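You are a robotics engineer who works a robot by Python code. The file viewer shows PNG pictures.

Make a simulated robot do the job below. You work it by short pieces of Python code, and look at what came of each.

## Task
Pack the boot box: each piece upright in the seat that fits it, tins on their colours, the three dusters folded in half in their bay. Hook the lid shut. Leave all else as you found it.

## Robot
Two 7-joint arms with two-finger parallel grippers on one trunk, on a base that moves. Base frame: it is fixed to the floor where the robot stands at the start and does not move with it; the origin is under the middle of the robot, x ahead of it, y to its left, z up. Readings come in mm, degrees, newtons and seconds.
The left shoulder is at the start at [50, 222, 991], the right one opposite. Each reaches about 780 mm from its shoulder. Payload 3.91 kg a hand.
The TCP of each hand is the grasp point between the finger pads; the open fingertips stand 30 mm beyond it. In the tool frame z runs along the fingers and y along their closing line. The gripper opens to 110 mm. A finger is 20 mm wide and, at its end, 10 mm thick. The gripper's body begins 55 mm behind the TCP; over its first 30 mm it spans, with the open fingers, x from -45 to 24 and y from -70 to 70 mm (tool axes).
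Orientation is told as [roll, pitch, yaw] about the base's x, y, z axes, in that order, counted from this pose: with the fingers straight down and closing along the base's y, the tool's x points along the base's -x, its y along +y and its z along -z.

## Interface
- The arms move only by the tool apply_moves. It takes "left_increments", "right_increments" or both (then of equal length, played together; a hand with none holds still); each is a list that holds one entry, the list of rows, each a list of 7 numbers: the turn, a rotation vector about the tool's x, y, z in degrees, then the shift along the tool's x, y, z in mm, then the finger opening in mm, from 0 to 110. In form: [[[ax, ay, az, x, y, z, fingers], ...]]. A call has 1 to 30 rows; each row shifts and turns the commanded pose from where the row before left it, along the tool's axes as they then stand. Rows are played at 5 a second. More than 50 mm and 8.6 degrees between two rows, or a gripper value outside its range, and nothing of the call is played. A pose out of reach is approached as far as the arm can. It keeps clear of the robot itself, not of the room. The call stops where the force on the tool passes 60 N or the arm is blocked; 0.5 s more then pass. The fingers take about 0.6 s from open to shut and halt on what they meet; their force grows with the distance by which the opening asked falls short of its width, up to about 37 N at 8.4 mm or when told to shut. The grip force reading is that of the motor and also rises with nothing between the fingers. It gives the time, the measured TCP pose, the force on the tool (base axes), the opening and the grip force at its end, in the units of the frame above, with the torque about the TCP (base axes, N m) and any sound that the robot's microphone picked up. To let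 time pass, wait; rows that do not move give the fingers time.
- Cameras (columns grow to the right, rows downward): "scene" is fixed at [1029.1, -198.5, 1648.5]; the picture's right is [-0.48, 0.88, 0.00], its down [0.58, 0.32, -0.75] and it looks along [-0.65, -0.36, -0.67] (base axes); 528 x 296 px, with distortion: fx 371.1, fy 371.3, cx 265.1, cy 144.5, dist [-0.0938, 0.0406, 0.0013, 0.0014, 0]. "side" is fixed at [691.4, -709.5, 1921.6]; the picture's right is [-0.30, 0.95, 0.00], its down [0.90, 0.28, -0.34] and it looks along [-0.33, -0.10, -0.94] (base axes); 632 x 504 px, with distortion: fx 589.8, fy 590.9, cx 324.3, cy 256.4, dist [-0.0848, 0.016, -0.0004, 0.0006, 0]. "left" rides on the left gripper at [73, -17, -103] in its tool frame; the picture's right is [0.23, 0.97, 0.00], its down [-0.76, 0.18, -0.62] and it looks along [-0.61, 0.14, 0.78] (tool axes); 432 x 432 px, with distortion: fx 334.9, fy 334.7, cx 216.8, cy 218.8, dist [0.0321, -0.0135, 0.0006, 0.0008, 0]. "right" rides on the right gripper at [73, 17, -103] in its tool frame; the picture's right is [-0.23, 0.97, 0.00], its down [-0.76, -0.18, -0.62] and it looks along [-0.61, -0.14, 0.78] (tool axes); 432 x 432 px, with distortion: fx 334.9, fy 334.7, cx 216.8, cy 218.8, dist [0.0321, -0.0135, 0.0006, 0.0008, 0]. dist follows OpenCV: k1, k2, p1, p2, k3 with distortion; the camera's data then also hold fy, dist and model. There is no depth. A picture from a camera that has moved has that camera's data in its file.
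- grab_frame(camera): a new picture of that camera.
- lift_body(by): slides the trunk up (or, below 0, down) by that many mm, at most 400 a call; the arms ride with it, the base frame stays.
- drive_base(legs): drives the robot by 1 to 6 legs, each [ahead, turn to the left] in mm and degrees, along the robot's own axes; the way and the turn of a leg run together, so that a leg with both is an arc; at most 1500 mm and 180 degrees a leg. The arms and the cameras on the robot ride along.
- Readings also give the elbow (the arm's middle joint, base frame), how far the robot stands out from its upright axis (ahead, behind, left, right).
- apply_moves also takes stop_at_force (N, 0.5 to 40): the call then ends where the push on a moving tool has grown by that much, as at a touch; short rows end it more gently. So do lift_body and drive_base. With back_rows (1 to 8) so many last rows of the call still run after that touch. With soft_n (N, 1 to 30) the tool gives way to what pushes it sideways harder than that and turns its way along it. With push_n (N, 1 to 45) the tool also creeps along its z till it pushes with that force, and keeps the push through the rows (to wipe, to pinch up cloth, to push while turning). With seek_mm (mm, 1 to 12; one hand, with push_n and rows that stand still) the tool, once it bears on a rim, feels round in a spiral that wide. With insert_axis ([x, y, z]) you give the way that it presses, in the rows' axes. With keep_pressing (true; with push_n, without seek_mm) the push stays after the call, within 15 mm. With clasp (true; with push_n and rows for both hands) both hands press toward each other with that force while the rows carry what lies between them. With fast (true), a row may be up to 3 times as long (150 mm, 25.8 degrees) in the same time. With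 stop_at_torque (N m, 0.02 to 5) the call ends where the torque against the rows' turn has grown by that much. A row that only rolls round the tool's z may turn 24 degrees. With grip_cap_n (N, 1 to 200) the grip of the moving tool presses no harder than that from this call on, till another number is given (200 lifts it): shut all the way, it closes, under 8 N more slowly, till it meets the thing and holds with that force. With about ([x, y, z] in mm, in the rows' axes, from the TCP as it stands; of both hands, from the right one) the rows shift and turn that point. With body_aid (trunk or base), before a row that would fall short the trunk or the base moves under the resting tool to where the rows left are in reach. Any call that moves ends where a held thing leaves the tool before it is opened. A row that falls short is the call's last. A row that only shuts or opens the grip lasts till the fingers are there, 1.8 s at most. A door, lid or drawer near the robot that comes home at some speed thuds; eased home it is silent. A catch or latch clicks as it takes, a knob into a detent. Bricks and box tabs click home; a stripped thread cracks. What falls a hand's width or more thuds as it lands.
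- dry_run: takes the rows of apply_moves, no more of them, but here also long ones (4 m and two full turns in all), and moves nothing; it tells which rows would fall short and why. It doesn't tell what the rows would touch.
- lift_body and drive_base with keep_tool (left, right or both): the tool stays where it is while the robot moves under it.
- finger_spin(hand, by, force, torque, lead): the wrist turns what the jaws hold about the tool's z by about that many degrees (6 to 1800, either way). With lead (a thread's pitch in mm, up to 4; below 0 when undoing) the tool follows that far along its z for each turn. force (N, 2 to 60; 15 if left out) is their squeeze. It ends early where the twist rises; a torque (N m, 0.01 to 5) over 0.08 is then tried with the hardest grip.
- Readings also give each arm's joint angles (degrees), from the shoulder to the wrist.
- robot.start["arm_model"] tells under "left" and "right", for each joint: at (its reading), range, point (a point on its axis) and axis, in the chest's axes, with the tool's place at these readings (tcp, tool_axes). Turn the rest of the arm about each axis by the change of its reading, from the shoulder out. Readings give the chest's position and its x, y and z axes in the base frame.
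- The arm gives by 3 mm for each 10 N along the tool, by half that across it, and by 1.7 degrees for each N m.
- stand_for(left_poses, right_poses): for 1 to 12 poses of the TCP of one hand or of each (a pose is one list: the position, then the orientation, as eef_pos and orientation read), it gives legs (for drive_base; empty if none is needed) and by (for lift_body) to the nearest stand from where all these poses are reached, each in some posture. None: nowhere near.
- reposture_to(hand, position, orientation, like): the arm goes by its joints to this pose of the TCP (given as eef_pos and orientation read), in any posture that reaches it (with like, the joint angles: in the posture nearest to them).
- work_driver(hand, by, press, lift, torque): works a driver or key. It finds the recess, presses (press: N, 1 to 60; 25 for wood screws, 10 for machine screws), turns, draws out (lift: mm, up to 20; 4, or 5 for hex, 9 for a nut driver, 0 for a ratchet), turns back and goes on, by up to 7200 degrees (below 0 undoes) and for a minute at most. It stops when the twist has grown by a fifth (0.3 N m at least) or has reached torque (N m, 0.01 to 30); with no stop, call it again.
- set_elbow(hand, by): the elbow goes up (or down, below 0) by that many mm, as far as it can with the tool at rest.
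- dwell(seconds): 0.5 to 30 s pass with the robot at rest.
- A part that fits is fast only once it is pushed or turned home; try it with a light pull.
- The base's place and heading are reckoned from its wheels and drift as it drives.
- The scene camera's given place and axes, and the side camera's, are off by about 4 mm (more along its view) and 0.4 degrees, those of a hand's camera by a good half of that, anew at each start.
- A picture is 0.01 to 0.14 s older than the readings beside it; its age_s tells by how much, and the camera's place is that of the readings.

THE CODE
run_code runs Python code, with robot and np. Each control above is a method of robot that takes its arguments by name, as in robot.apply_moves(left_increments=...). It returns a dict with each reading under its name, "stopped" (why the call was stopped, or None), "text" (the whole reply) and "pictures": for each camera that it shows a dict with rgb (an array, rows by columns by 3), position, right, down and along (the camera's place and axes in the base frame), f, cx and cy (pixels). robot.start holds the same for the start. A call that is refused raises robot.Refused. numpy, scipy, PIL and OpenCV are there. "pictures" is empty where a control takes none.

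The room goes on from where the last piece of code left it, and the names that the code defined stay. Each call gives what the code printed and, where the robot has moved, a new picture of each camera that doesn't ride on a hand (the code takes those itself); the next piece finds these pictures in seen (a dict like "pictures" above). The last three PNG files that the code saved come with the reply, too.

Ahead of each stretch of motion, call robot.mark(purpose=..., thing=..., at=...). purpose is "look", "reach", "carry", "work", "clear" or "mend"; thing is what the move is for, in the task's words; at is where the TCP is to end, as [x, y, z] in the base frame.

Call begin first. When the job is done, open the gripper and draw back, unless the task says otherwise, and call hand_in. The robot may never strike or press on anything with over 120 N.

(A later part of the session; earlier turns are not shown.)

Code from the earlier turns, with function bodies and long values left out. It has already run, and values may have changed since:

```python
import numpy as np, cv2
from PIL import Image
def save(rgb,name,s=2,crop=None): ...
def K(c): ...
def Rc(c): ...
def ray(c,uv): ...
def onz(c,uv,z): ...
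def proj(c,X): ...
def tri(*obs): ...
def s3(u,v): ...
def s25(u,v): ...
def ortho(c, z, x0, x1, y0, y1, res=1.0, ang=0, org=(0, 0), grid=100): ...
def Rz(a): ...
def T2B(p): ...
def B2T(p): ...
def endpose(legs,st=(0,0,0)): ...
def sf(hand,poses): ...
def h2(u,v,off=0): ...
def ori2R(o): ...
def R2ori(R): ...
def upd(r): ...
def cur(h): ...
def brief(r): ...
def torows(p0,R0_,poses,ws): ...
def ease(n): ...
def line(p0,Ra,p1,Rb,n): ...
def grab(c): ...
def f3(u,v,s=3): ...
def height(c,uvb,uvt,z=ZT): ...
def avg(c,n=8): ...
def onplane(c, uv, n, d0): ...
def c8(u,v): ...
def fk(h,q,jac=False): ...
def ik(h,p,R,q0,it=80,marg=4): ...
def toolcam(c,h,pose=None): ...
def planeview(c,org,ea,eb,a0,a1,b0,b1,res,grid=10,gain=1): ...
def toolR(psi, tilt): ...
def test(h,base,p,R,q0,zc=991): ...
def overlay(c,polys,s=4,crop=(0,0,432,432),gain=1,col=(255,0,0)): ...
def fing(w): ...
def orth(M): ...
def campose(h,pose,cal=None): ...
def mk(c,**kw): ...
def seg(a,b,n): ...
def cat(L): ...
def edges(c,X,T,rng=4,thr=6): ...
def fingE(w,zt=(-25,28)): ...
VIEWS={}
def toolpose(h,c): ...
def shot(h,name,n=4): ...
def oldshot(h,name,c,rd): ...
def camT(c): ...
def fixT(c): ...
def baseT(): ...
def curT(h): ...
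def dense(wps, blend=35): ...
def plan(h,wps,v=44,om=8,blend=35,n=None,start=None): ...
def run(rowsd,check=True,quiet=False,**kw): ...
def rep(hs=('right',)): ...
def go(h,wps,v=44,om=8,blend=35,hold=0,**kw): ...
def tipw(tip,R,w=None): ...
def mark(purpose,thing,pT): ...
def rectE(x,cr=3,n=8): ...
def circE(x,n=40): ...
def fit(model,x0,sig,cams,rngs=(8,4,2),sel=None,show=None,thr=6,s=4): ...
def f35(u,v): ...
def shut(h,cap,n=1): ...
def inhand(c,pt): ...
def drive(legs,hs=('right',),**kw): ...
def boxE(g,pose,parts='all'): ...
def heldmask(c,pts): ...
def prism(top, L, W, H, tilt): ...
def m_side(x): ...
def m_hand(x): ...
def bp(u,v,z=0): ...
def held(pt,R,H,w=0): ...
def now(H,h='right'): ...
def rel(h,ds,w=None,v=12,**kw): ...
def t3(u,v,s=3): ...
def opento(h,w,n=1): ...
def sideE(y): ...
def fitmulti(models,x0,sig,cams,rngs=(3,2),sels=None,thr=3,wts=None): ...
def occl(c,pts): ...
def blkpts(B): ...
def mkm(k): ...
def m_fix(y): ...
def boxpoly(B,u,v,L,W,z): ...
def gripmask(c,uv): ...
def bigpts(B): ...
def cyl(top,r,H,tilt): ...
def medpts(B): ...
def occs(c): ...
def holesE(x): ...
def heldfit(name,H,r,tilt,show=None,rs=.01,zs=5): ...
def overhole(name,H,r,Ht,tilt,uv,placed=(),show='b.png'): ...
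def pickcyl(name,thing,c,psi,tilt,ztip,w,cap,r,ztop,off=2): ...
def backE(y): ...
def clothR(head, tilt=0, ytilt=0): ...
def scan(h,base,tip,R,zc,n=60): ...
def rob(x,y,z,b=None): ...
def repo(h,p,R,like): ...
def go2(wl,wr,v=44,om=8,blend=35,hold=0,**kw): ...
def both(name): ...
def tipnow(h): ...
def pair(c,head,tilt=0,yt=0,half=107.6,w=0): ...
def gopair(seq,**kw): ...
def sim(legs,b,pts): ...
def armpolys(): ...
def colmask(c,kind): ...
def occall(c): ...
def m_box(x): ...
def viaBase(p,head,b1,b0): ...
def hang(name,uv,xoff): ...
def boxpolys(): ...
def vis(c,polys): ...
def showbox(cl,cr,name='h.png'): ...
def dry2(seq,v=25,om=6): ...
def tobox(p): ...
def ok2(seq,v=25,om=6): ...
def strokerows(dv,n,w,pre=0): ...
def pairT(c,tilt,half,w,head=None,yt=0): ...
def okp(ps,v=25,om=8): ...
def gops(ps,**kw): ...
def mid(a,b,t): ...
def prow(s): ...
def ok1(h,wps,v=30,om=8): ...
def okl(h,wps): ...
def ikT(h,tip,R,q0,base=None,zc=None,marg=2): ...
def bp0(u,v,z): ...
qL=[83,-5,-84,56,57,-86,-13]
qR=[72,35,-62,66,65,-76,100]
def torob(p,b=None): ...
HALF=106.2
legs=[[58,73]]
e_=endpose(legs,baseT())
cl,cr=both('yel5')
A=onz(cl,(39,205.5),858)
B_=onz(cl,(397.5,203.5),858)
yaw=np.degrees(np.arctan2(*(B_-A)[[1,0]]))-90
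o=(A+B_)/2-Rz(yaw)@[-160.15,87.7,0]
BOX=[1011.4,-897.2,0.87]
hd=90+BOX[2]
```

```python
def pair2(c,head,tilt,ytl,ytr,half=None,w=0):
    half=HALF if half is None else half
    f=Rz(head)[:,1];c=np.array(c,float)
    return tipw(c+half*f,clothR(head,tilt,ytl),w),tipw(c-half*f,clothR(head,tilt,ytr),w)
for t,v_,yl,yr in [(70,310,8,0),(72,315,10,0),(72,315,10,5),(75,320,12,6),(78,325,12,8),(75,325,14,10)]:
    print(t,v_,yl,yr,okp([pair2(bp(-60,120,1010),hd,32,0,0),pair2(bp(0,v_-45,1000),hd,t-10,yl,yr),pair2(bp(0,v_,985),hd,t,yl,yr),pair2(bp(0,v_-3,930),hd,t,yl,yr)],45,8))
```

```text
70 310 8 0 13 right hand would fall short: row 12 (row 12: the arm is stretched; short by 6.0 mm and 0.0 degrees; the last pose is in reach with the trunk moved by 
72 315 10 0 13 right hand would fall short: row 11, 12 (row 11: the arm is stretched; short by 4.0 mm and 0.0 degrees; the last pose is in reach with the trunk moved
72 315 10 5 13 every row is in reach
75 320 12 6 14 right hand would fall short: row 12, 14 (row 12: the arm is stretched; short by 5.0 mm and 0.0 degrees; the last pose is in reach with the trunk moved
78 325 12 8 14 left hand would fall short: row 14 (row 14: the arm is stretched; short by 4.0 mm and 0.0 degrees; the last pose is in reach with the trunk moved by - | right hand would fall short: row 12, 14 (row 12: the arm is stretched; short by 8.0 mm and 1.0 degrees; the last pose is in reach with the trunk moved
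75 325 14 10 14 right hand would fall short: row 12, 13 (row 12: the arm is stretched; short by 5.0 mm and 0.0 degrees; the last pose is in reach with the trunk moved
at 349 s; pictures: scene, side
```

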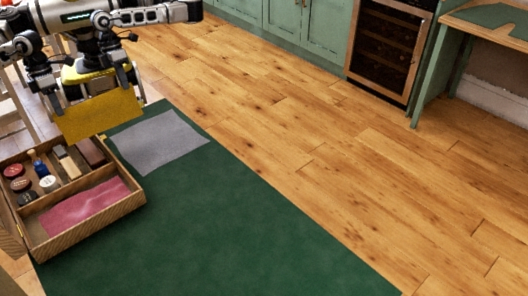

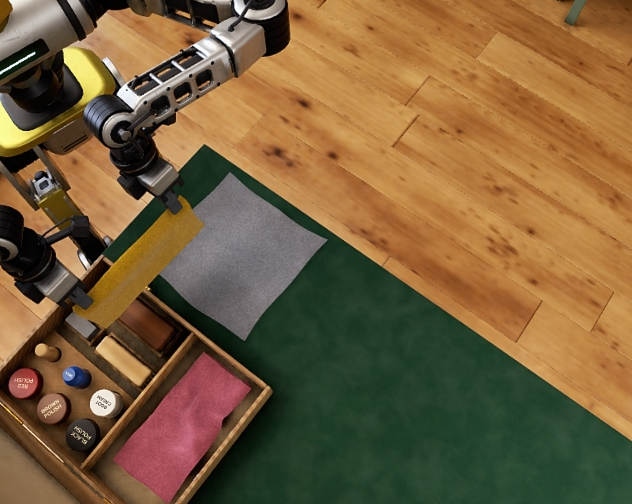

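```python
mark('carry','yellow duster',bp(106,287,997))
r=gops([pair2(bp(-70,110,1015),hd,32,0,0),pair2(bp(0,265,1003),hd,62,8,4),pair2(bp(0,315,985),hd,72,10,5)],v=32,om=6,blend=50,hold=2)
cl,cr=both('yel6');showbox(cl,cr)
si=fixT(avg('side',4));save(si['rgb'],'side.png',4,(90,330,310,504))
```

```text
t 352.9 stopped: None base [  692.7 -1321.2    74.5] zc 1153.3
  left tip [ 900.7 -584.5  985.3] psi 171.5 tilt 72.4 F [ 1.5 -0.1  2.2] w 2.6 11.4 elb [ 638. -956. 1116.] q [  84.  -10. -107.   33.   22.  -47.    6.]
  right tip [1112.5 -580.7  985.5] psi 176.2 tilt 71.9 F [-2.8 -4.4 -0.7] w 2.6 16.8 elb [ 1044. -1072.  1078.] q [ 73.  13. -55.  26.  65. -16.  78.]
  > stops so far: 1
at 354 s; pictures: scene, side, h.png, side.png
```

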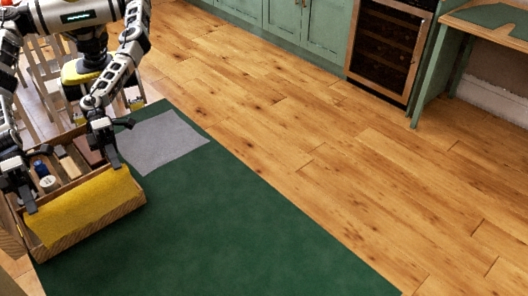

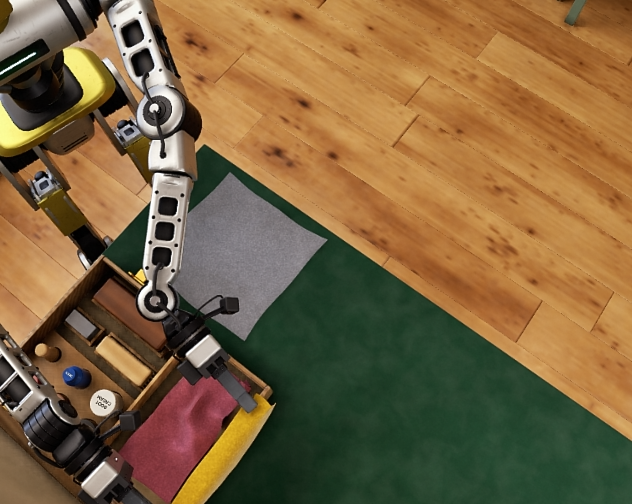

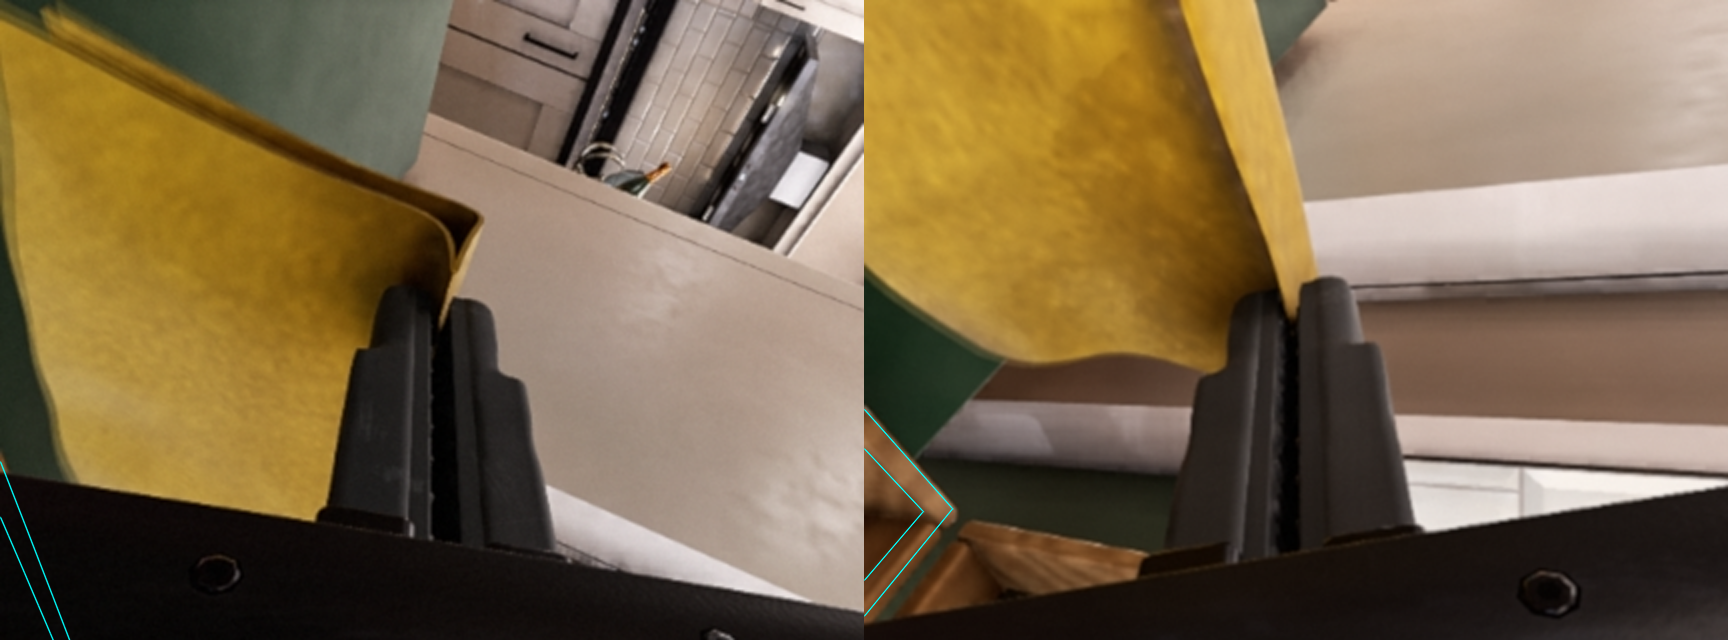

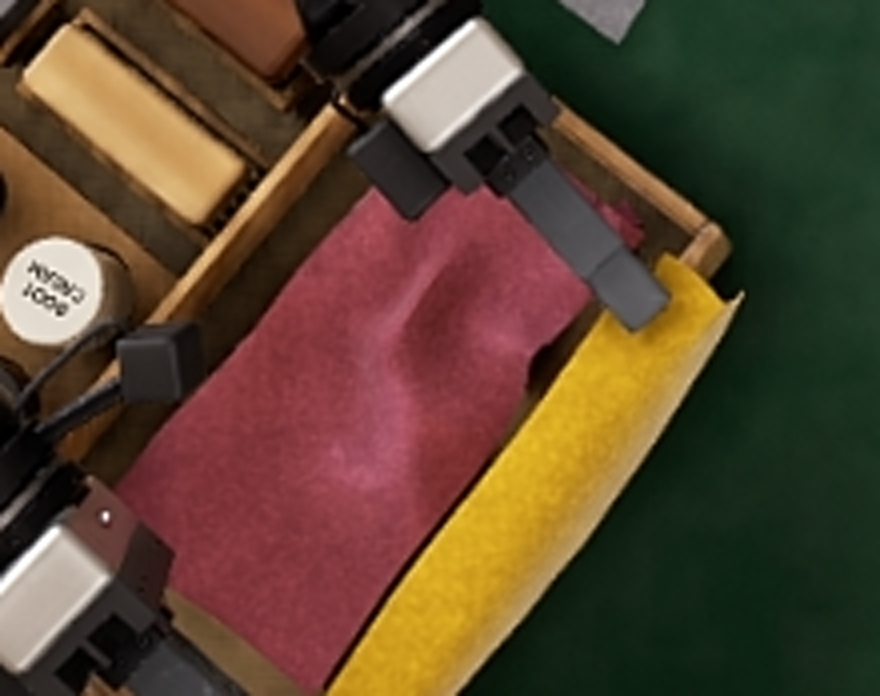

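```python
def onu(c,uv,u):
    o,d=ray(c,uv);n=Rz(BOX[2])[:,0];p0=bp(u,0,0);return tobox(o+d*((p0-o)@n)/(d@n))
for uv,u in [((0,10),-131),((23,5),-131),((228,118),-131),((241,108),-131)]: print('L',uv,onu(cl,uv,u))
for uv,u in [((0,134),131),((70,180),131),((175,186),131)]: print('R',uv,onu(cr,uv,u))
for uv,u in [((8,120),-60),((30,235),20)]: print('L hem',uv,onu(cl,uv,u))
print(tobox(tri((si,(90+742/4,330+292/4)),(cl,(23,5)))[0]))
sc=fixT(avg('scene',2));save(sc['rgb'],'scene.png',6,(0,140,170,270))
```

```text
L (0, 10) [-131.   322.9  875.7]
L (23, 5) [-131.   334.8  877. ]
L (228, 118) [-131.   313.8  985. ]
L (241, 108) [-131.   324.8  987.2]
R (0, 134) [131.  400.8 746. ]
R (70, 180) [131.  335.4 873.8]
R (175, 186) [131.  330.3 950.6]
L hem (8, 120) [-60.  333.9 851.7]
L hem (30, 235) [ 20.  312.4 868. ]
[-146.7  323.4  891. ]
at 354 s; pictures: scene.png
```

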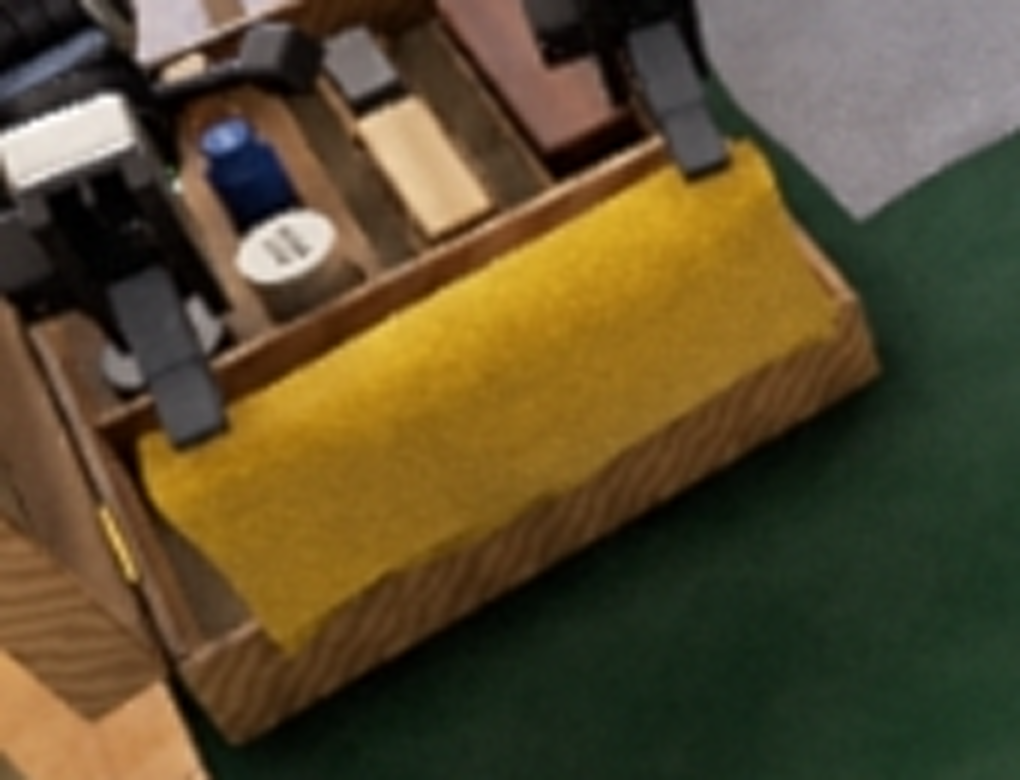

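```python
mark('carry','yellow duster',bp(106,147,862))
seq=[pair2(bp(0,311,940),hd,72,9,5),pair2(bp(0,262,905),hd,60,5,2),pair2(bp(0,207,872),hd,45,2,0),pair2(bp(0,164,838),hd,32,2,0)]
print(okp(seq,14,4))
r=gops(seq,v=14,om=4,blend=12,hold=1)
cl,cr=both('yel7');showbox(cl,cr)
si=fixT(avg('side',4));Image.fromarray(ortho(si,820,800,1180,-800,-570,.4,grid=50)).save('side.png')
```

```text
19 every row is in reach
t 358.3 stopped: None base [  692.7 -1321.2    74.5] zc 1154.8
  left tip [ 902.  -734.3  838.1] psi 179.7 tilt 32.0 F [1.  3.  1.9] w 2.6 10.0 elb [ 636. -963. 1082.] q [ 76. -10. -94.  44.  49. -69. -10.]
  right tip [1115.1 -731.2  836.9] psi -179.0 tilt 32.4 F [-2.5 -0.9 -1.7] w 2.6 17.5 elb [ 1117. -1137.  1047.] q [ 64.  31. -64.  55.  63. -54.  94.]
  > stops so far: 1
at 358 s; pictures: scene, side, h.png, side.png
```

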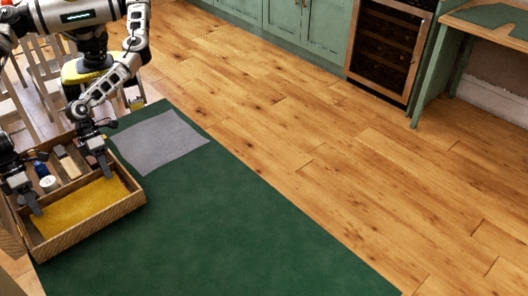

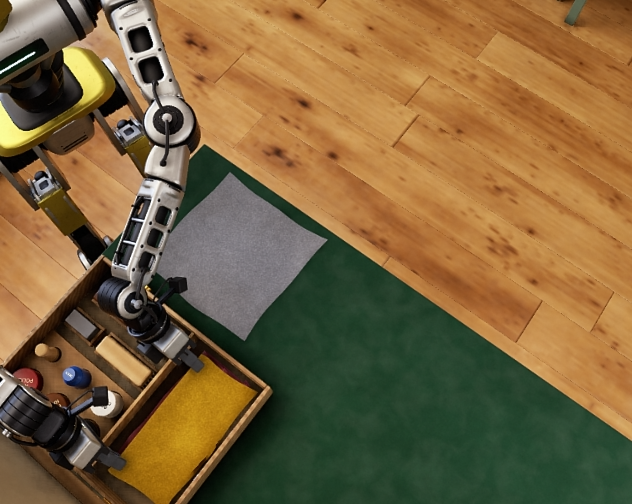

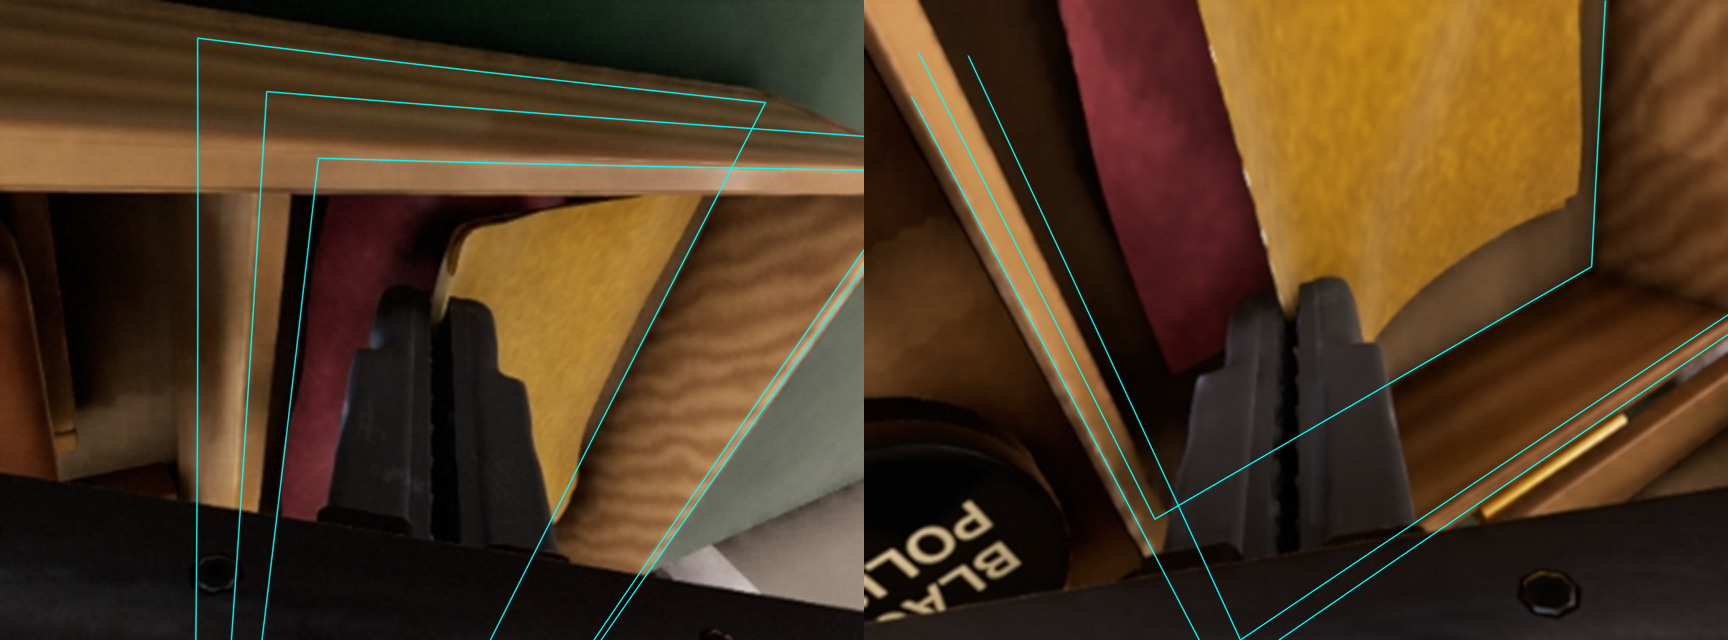

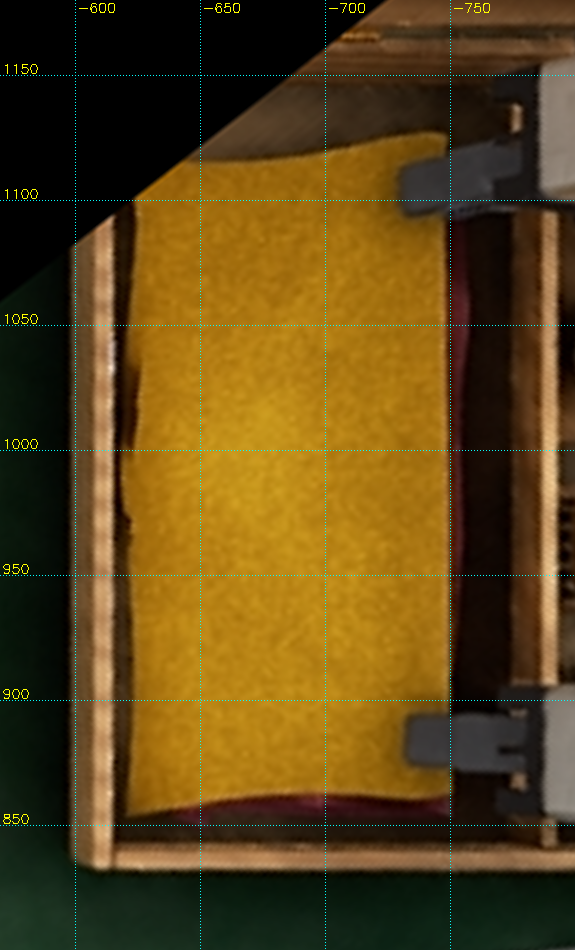

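```python
mark('clear','yellow duster',bp(100,120,955))
r=run({h:[[0]*6+[16]]*2 for h in('left','right')},check=False,quiet=True)
r=gopair([(bp(0,149,862),hd,32,2,HALF,16),(bp(-8,135,928),hd,25,0,HALF,22)],v=18,om=4,blend=15)
cl,cr=both('yel8')
si=fixT(avg('side',4));Image.fromarray(ortho(si,820,800,1180,-800,-570,.4,grid=50)).save('side.png')
Image.fromarray(ortho(si,799,480,850,-1010,-660,.6,grid=50)).save('a.png')
```

```text
t 361.0 stopped: None base [  692.7 -1321.2    74.5] zc 1154.5
  left tip [ 894.8 -764.2  928.3] psi -179.3 tilt 25.2 F [0.2 0.4 1.8] w 21.5 0.1 elb [ 622. -946. 1132.] q [ 86.  -6. -88.  54.  60. -84. -12.]
  right tip [1107.4 -760.5  929.5] psi -179.3 tilt 24.7 F [-0.8 -0.6 -3. ] w 21.5 0.0 elb [ 1137. -1137.  1092.] q [ 74.  35. -64.  65.  67. -74.  99.]
  > stops so far: 1
at 361 s; pictures: scene, side, h.png, side.png, a.png
```

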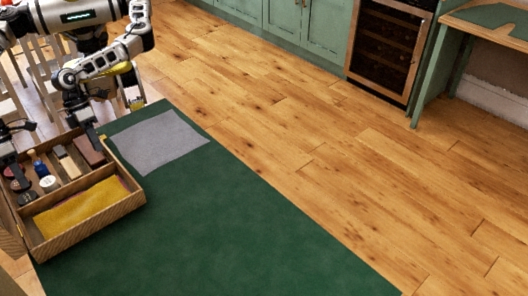

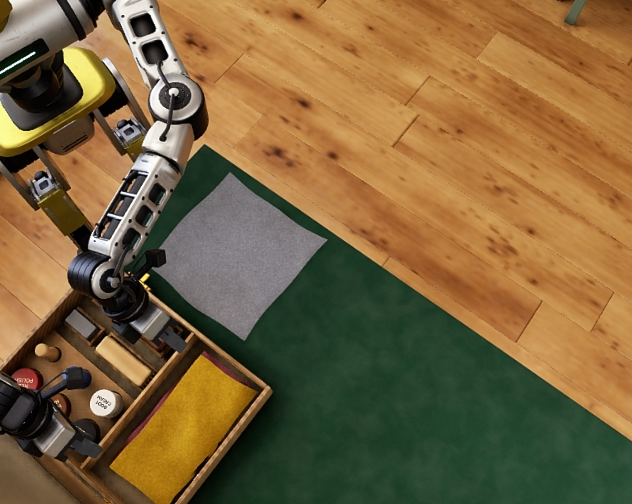

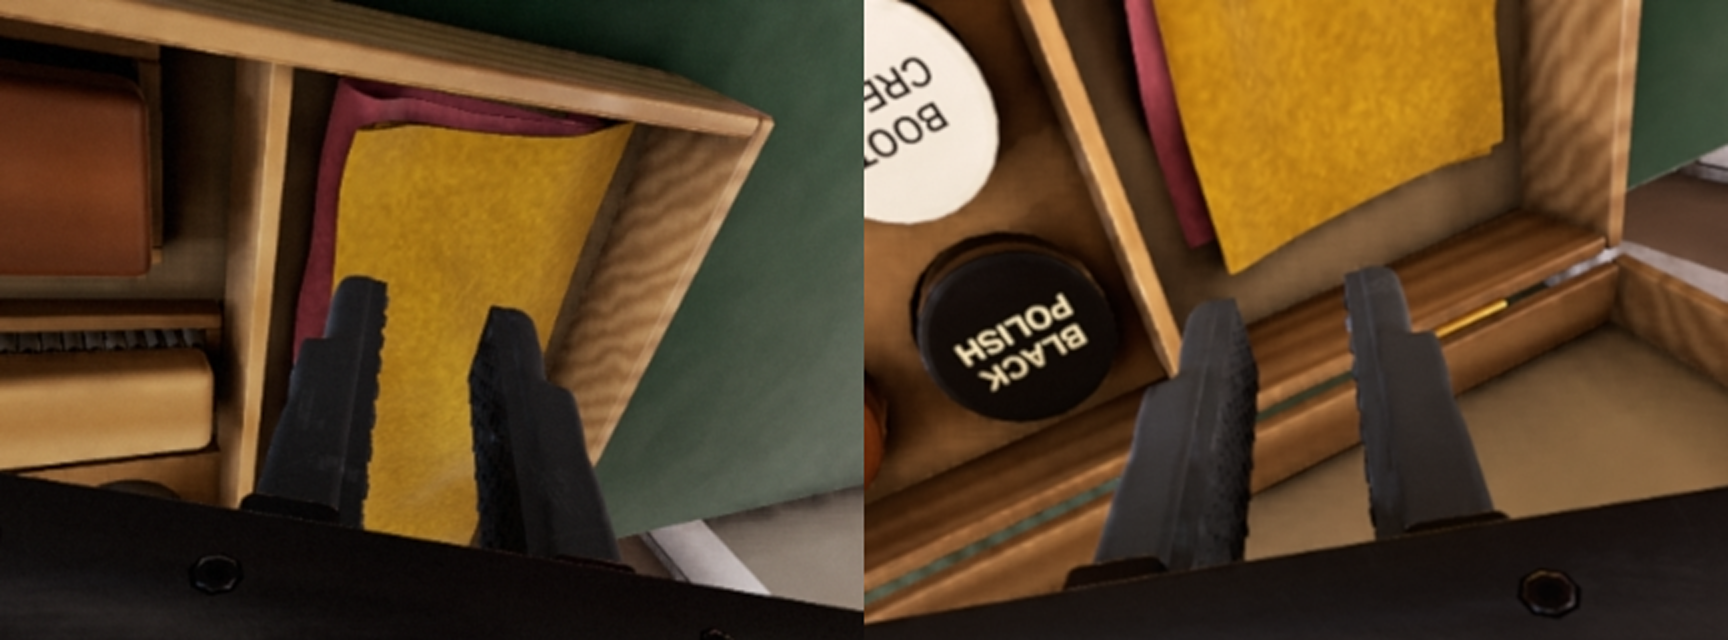

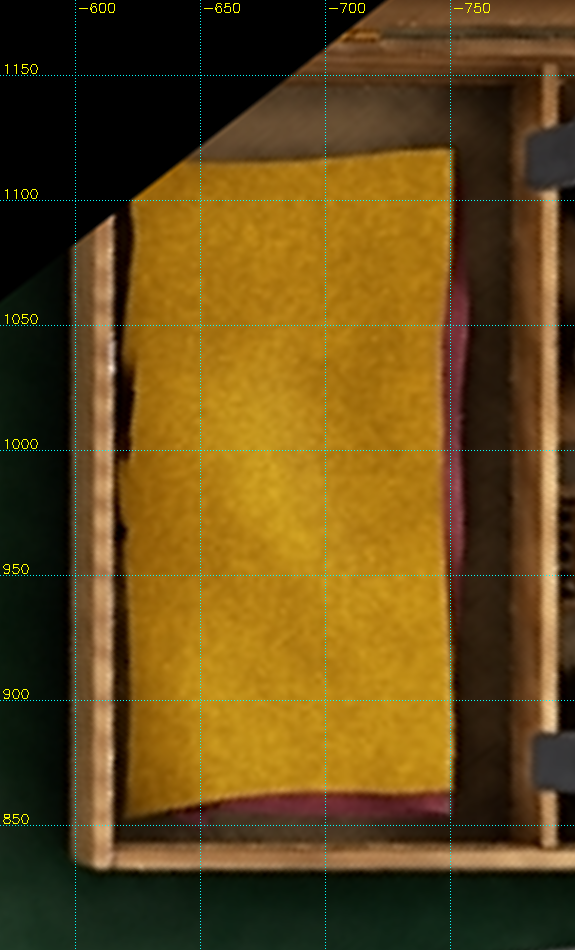

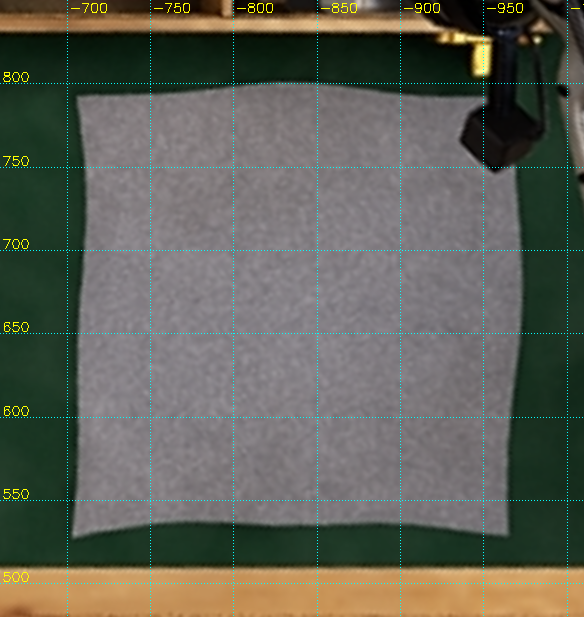

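```python
c5=camT(VIEWS['yel5L'])
g1=onz(c5,(102,136.5),801);g2=onz(c5,(321.5,147.5),801);print(g1,g2,np.linalg.norm(g1-g2))
ang=np.degrees(np.arctan2(*(g2-g1)[[1,0]]))-90;print(ang)
sB=np.array([[793,-967,801],[792,-706,801.]]);da=ang-(np.degrees(np.arctan2(261,-1))-90)
s2t=lambda p:Rz(da)@(np.array(p,float)-sB.mean(0))+(g1+g2)/2
gl=s2t([560,-835,801]);gr=s2t([776,-837.5,801]);print(gl,gr)
cG=(gl+gr)/2*[1,1,0];hG=90+np.degrees(np.arctan2(*(gr-gl)[[1,0]]));HALF=np.linalg.norm(gr-gl)/2;print(cG,hG,HALF)
print(ok2([(cG+[110,25,935],hG,8,0,HALF,40),(cG+[0,0,900],hG,0,0,HALF,40),(cG+[0,0,796],hG,0,0,HALF,40),(cG+[0,0,940],hG,0,0,HALF,0)],45,8))
print(ikT('right',gr,clothR(hG),qR),ikT('left',gl,clothR(hG),qL))
```

```text
[ 811.5 -965.4  801. ] [ 808.7 -707.2  801. ] 258.2929741285105
0.632938186686971
[ 577.6 -836.5  801. ] [ 793.6 -837.4  801. ]
[ 685.6 -836.9    0. ] 89.75029921431373 108.0072335540541
every row is in reach
(array([ 65.,  -1., -75.,  60.,  61., -90., 132.]), np.float64(0.0), np.float64(0.0), array([  971., -1065.,  1032.])) (array([ 65.,  51., -82., 100.,  72., -81., -26.]), np.float64(0.2), np.float64(0.0), array([ 330., -977., 1070.]))
at 361 s; pictures: scene, side
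```

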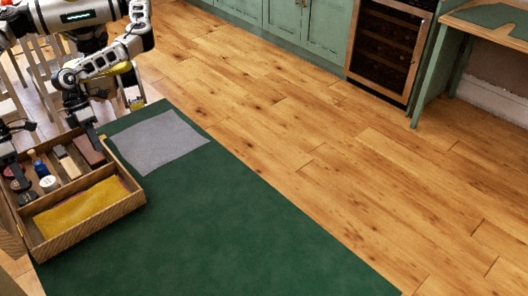

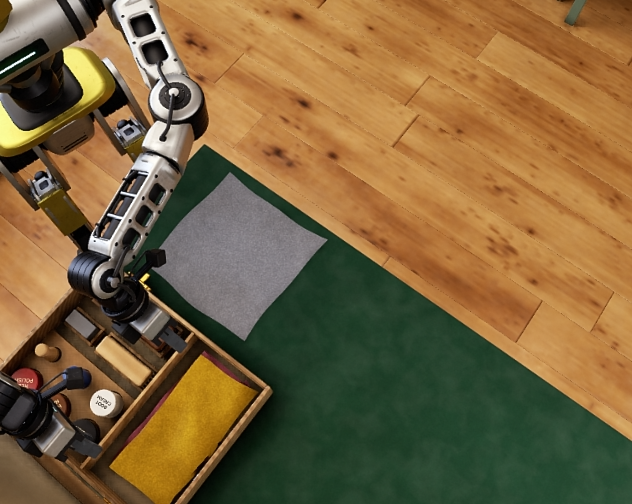

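```python
mark('reach','grey duster',cG+[HALF,0,832])
r=gopair([(cG+[110,25,935],hG,8,0,HALF,40),(cG+[0,0,890],hG,0,0,HALF,40)],v=42,om=7,blend=50)
cl,cr=both('grey1')
Image.fromarray(np.hstack([ortho(c,801,500,880,-1020,-660,.6,grid=50) for c in(cl,cr)])).save('a.png')
```

```text
t 363.5 stopped: None base [  692.7 -1321.2    74.5] zc 1154.4
  left tip [ 577.6 -837.5  890.4] psi 179.9 tilt 0.2 F [ 0.7  3.5 -0.6] w 39.6 0.0 elb [ 322. -972. 1112.] q [ 76.  54. -81. 105.  82. -90. -24.]
  right tip [ 793.8 -838.   888.4] psi 179.7 tilt 0.1 F [ 0.1 -0.6 -2.9] w 40.0 0.0 elb [  985. -1052.  1078.] q [ 74.   1. -74.  66.  69. -98. 136.]
  > stops so far: 1
at 364 s; pictures: scene, side, h.png, a.png
```

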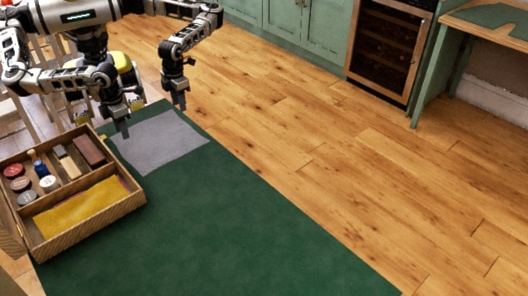

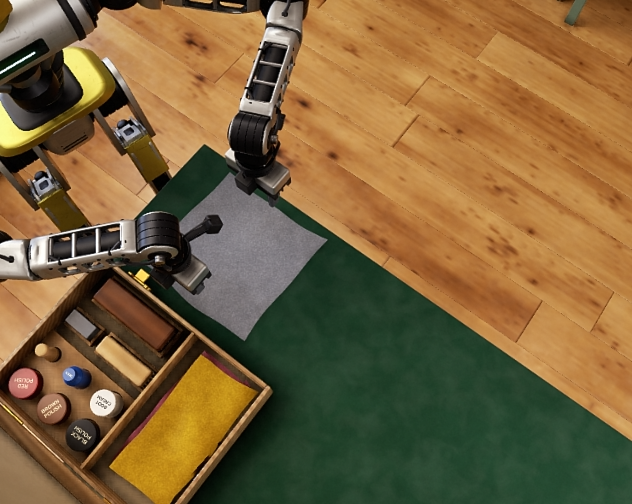

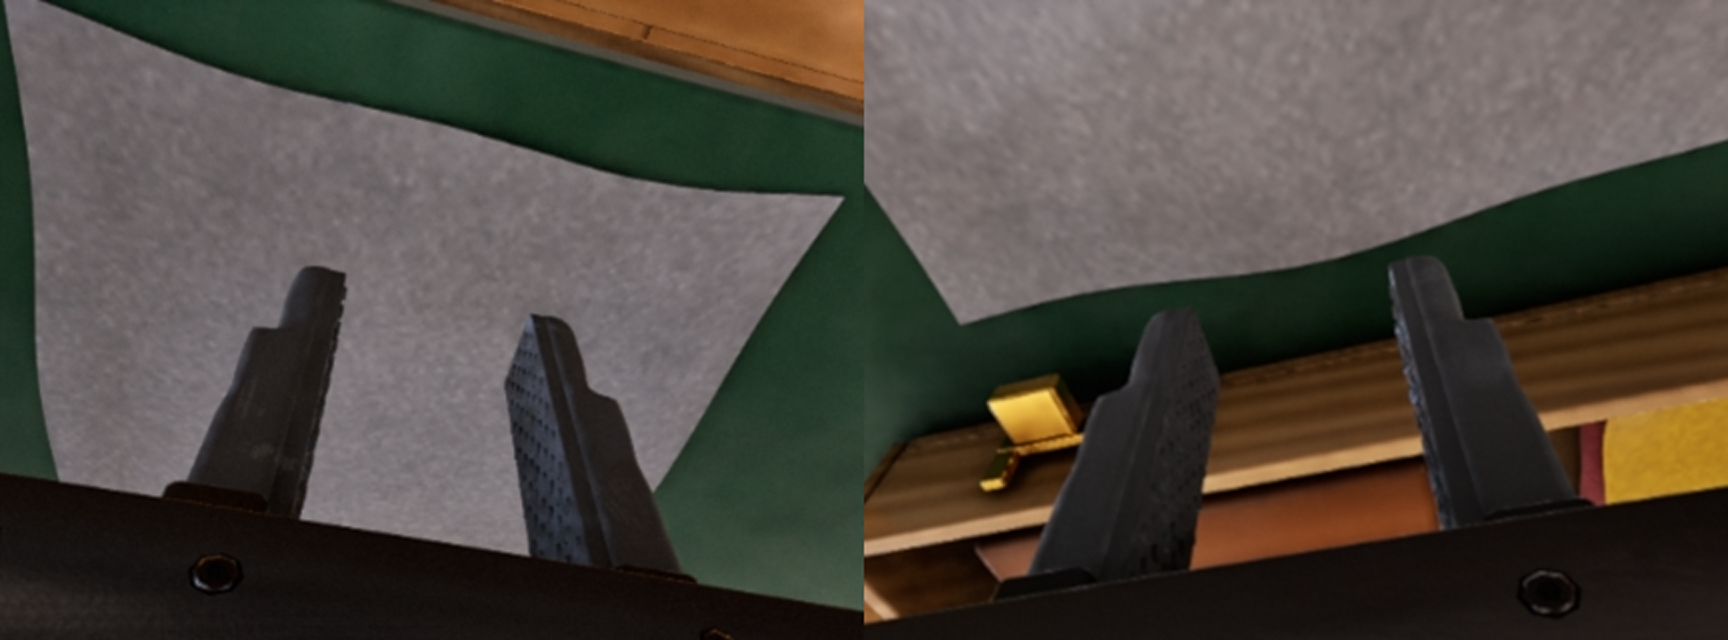

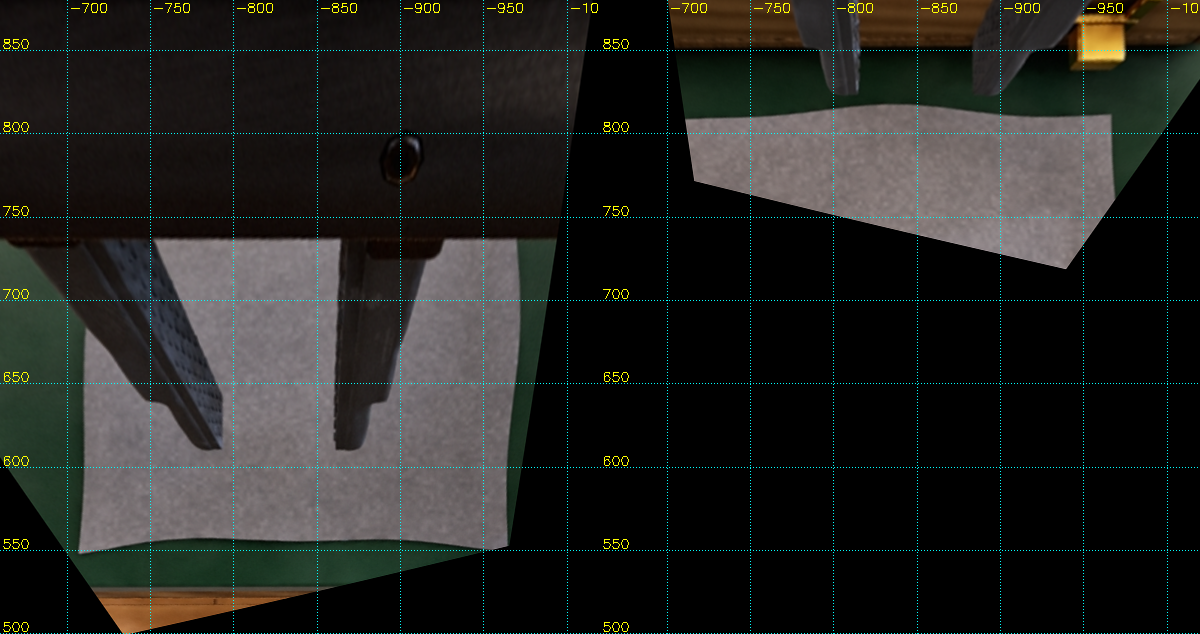

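```python
cG=np.array([686.5,-837,0]);hG=89.8;HALF=106.5
r=gopair([(cG+[0,0,805.5],hG,0,0,HALF,40)],v=25,om=6,quiet=True)
mark('work','grey duster',cG+[HALF,0,832])
rows=[[0]*6+[40]]*6+[[0]*6+[w] for w in(30,20,10,0,0)]
r=run({'left':rows,'right':rows},check=False,push_n=6,grip_cap_n=200)
cl,cr=both('grey2')
```

```text
t 373.1 stopped: None base [  692.7 -1322.1    74.5] zc 1153.7
  left tip [ 580.7 -837.   801.7] psi 179.9 tilt 0.3 F [1.5 0.2 6.9] w 2.6 7.2 elb [ 332. -973. 1080.] q [ 68.  51. -86. 100.  74. -79. -25.]
  right tip [ 792.8 -836.5  802.5] psi 179.7 tilt 0.5 F [ 0.1 -0.1  5.9] w 2.6 16.3 elb [  974. -1062.  1041.] q [ 67.  -0. -79.  60.  64. -88. 133.]
  > stops so far: 1
at 373 s; pictures: scene, side, h.png
```

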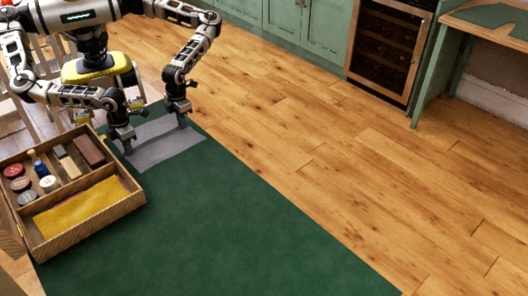

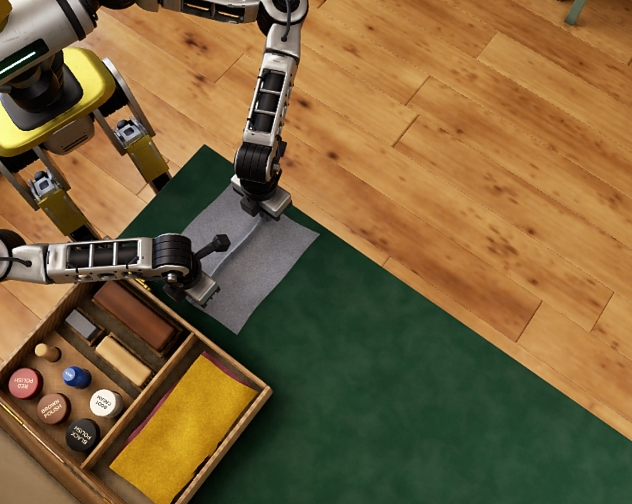

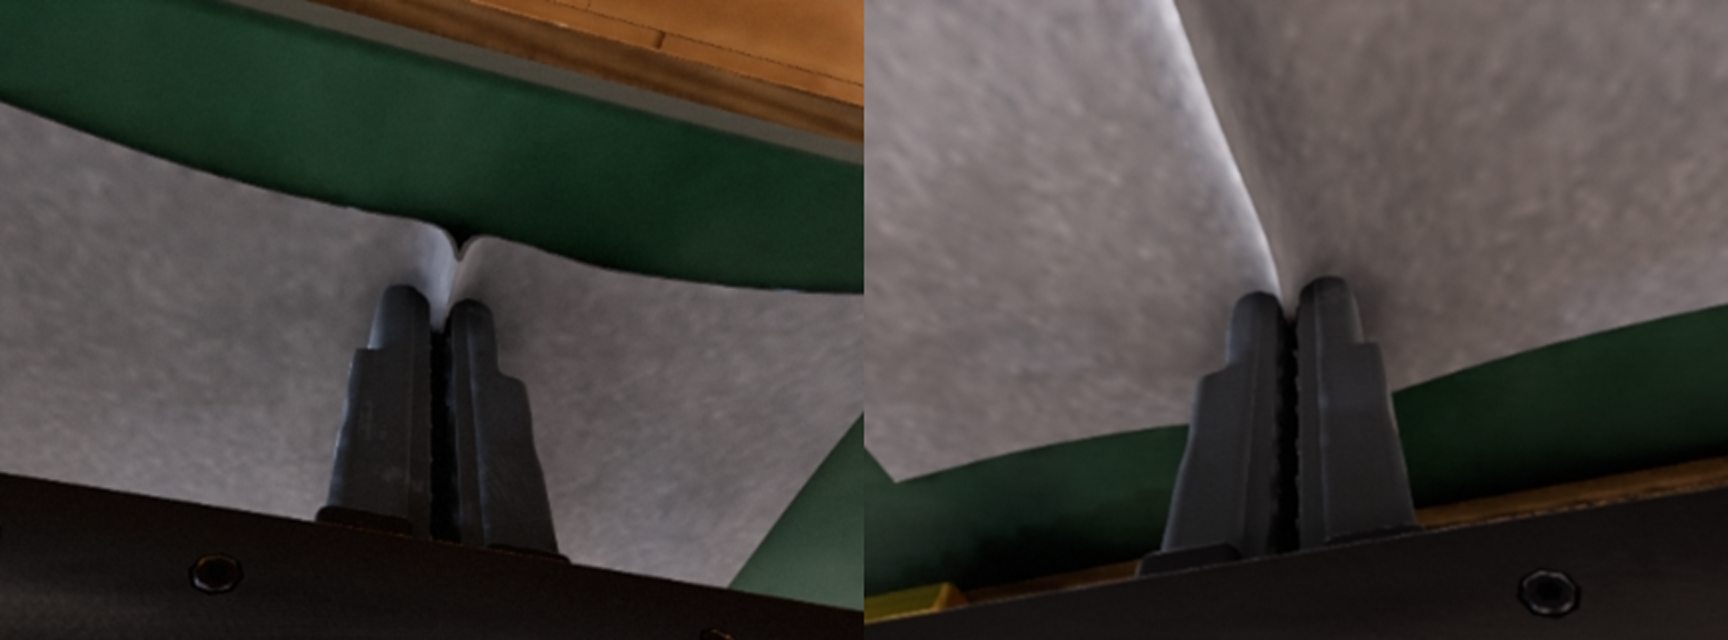

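```python
HALF=106.1
seq=[pair2(cG+[0,0,960],hG,2,0,0),pair2(cG+[40,20,1012],hG,12,0,0),pair2(bp(-90,150,1018),hd,38,2,0),pair2(bp(0,268,1006),hd,62,8,4),pair2(bp(0,314,988),hd,72,10,5)]
t=okp(seq,32,6);print(t)
if 'every row' in t:
    mark('carry','grey duster',bp(106,287,997))
    r=gops(seq,v=32,om=6,blend=40,hold=2)
cl,cr=both('grey3');showbox(cl,cr)
sc=fixT(avg('scene',2));save(sc['rgb'],'scene.png',6,(0,140,170,270))
```

```text
25 every row is in reach
t 378.6 stopped: None base [  692.7 -1321.1    74.5] zc 1154.5
  left tip [ 901.2 -584.4  983.7] psi 171.3 tilt 71.9 F [0.5 1.9 4.4] w 2.6 7.2 elb [ 636. -957. 1108.] q [  82.  -10. -100.   32.   16.  -47.    2.]
  right tip [1113.1 -580.8  981.6] psi 176.3 tilt 71.7 F [-4.1 -3.7 -0.2] w 2.6 16.7 elb [ 1043. -1072.  1080.] q [ 73.  13. -57.  24.  70. -15.  75.]
  > stops so far: 1
at 380 s; pictures: scene, side, h.png, scene.png
```

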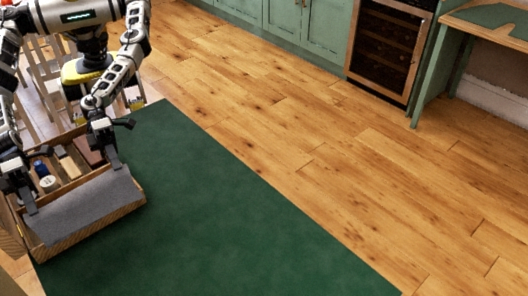

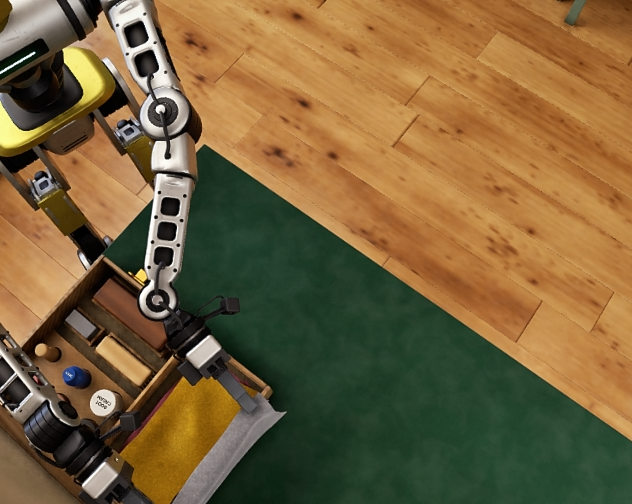

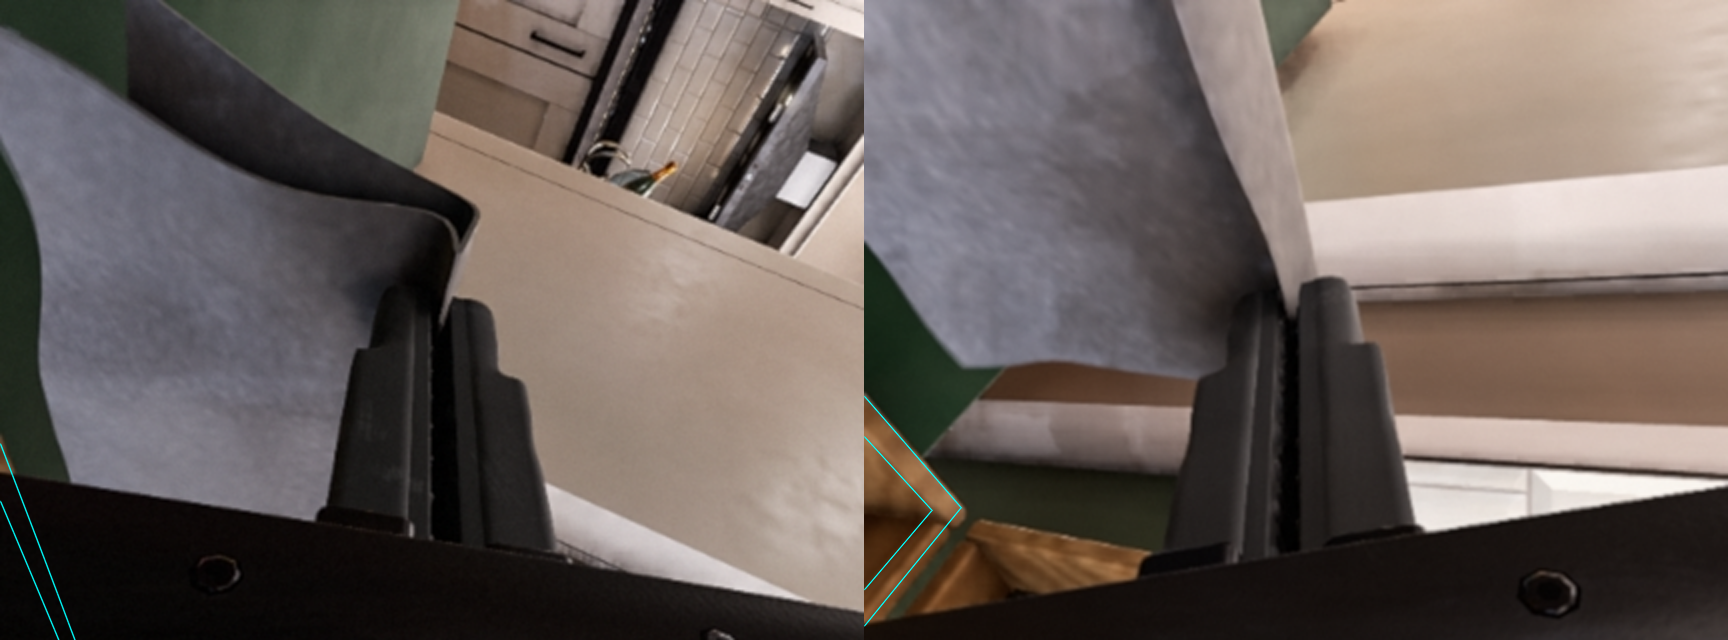

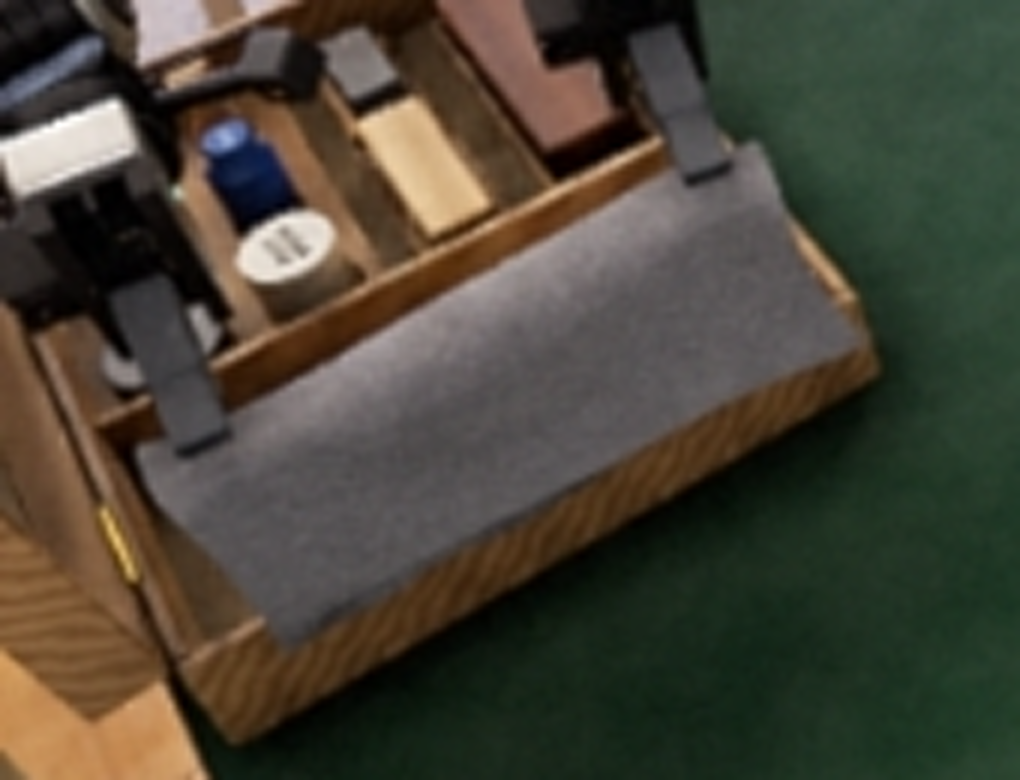

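```python
mark('carry','grey duster',bp(106,145,868))
seq=[pair2(bp(0,311,940),hd,72,9,5),pair2(bp(0,262,906),hd,60,4,2),pair2(bp(0,206,875),hd,45,1,0),pair2(bp(0,161,844),hd,32,1,0)]
print(okp(seq,14,4))
r=gops(seq,v=14,om=4,blend=12,hold=1)
cl,cr=both('grey4')
si=fixT(avg('side',4));Image.fromarray(ortho(si,828,800,1180,-800,-570,.4,grid=50)).save('side.png')
```

```text
19 every row is in reach
t 384.7 stopped: None base [  692.5 -1321.     74.5] zc 1153.9
  left tip [ 901.5 -737.2  844.2] psi -179.6 tilt 32.0 F [-0.   0.4  0.7] w 2.6 6.7 elb [ 638. -966. 1074.] q [ 74. -11. -88.  44.  44. -73. -12.]
  right tip [1114.1 -733.1  844. ] psi -179.1 tilt 32.1 F [-0.7 -1.8 -3.2] w 2.6 16.1 elb [ 1122. -1138.  1053.] q [ 66.  32. -66.  56.  65. -55.  95.]
  > stops so far: 1
at 385 s; pictures: scene, side, h.png, side.png
```

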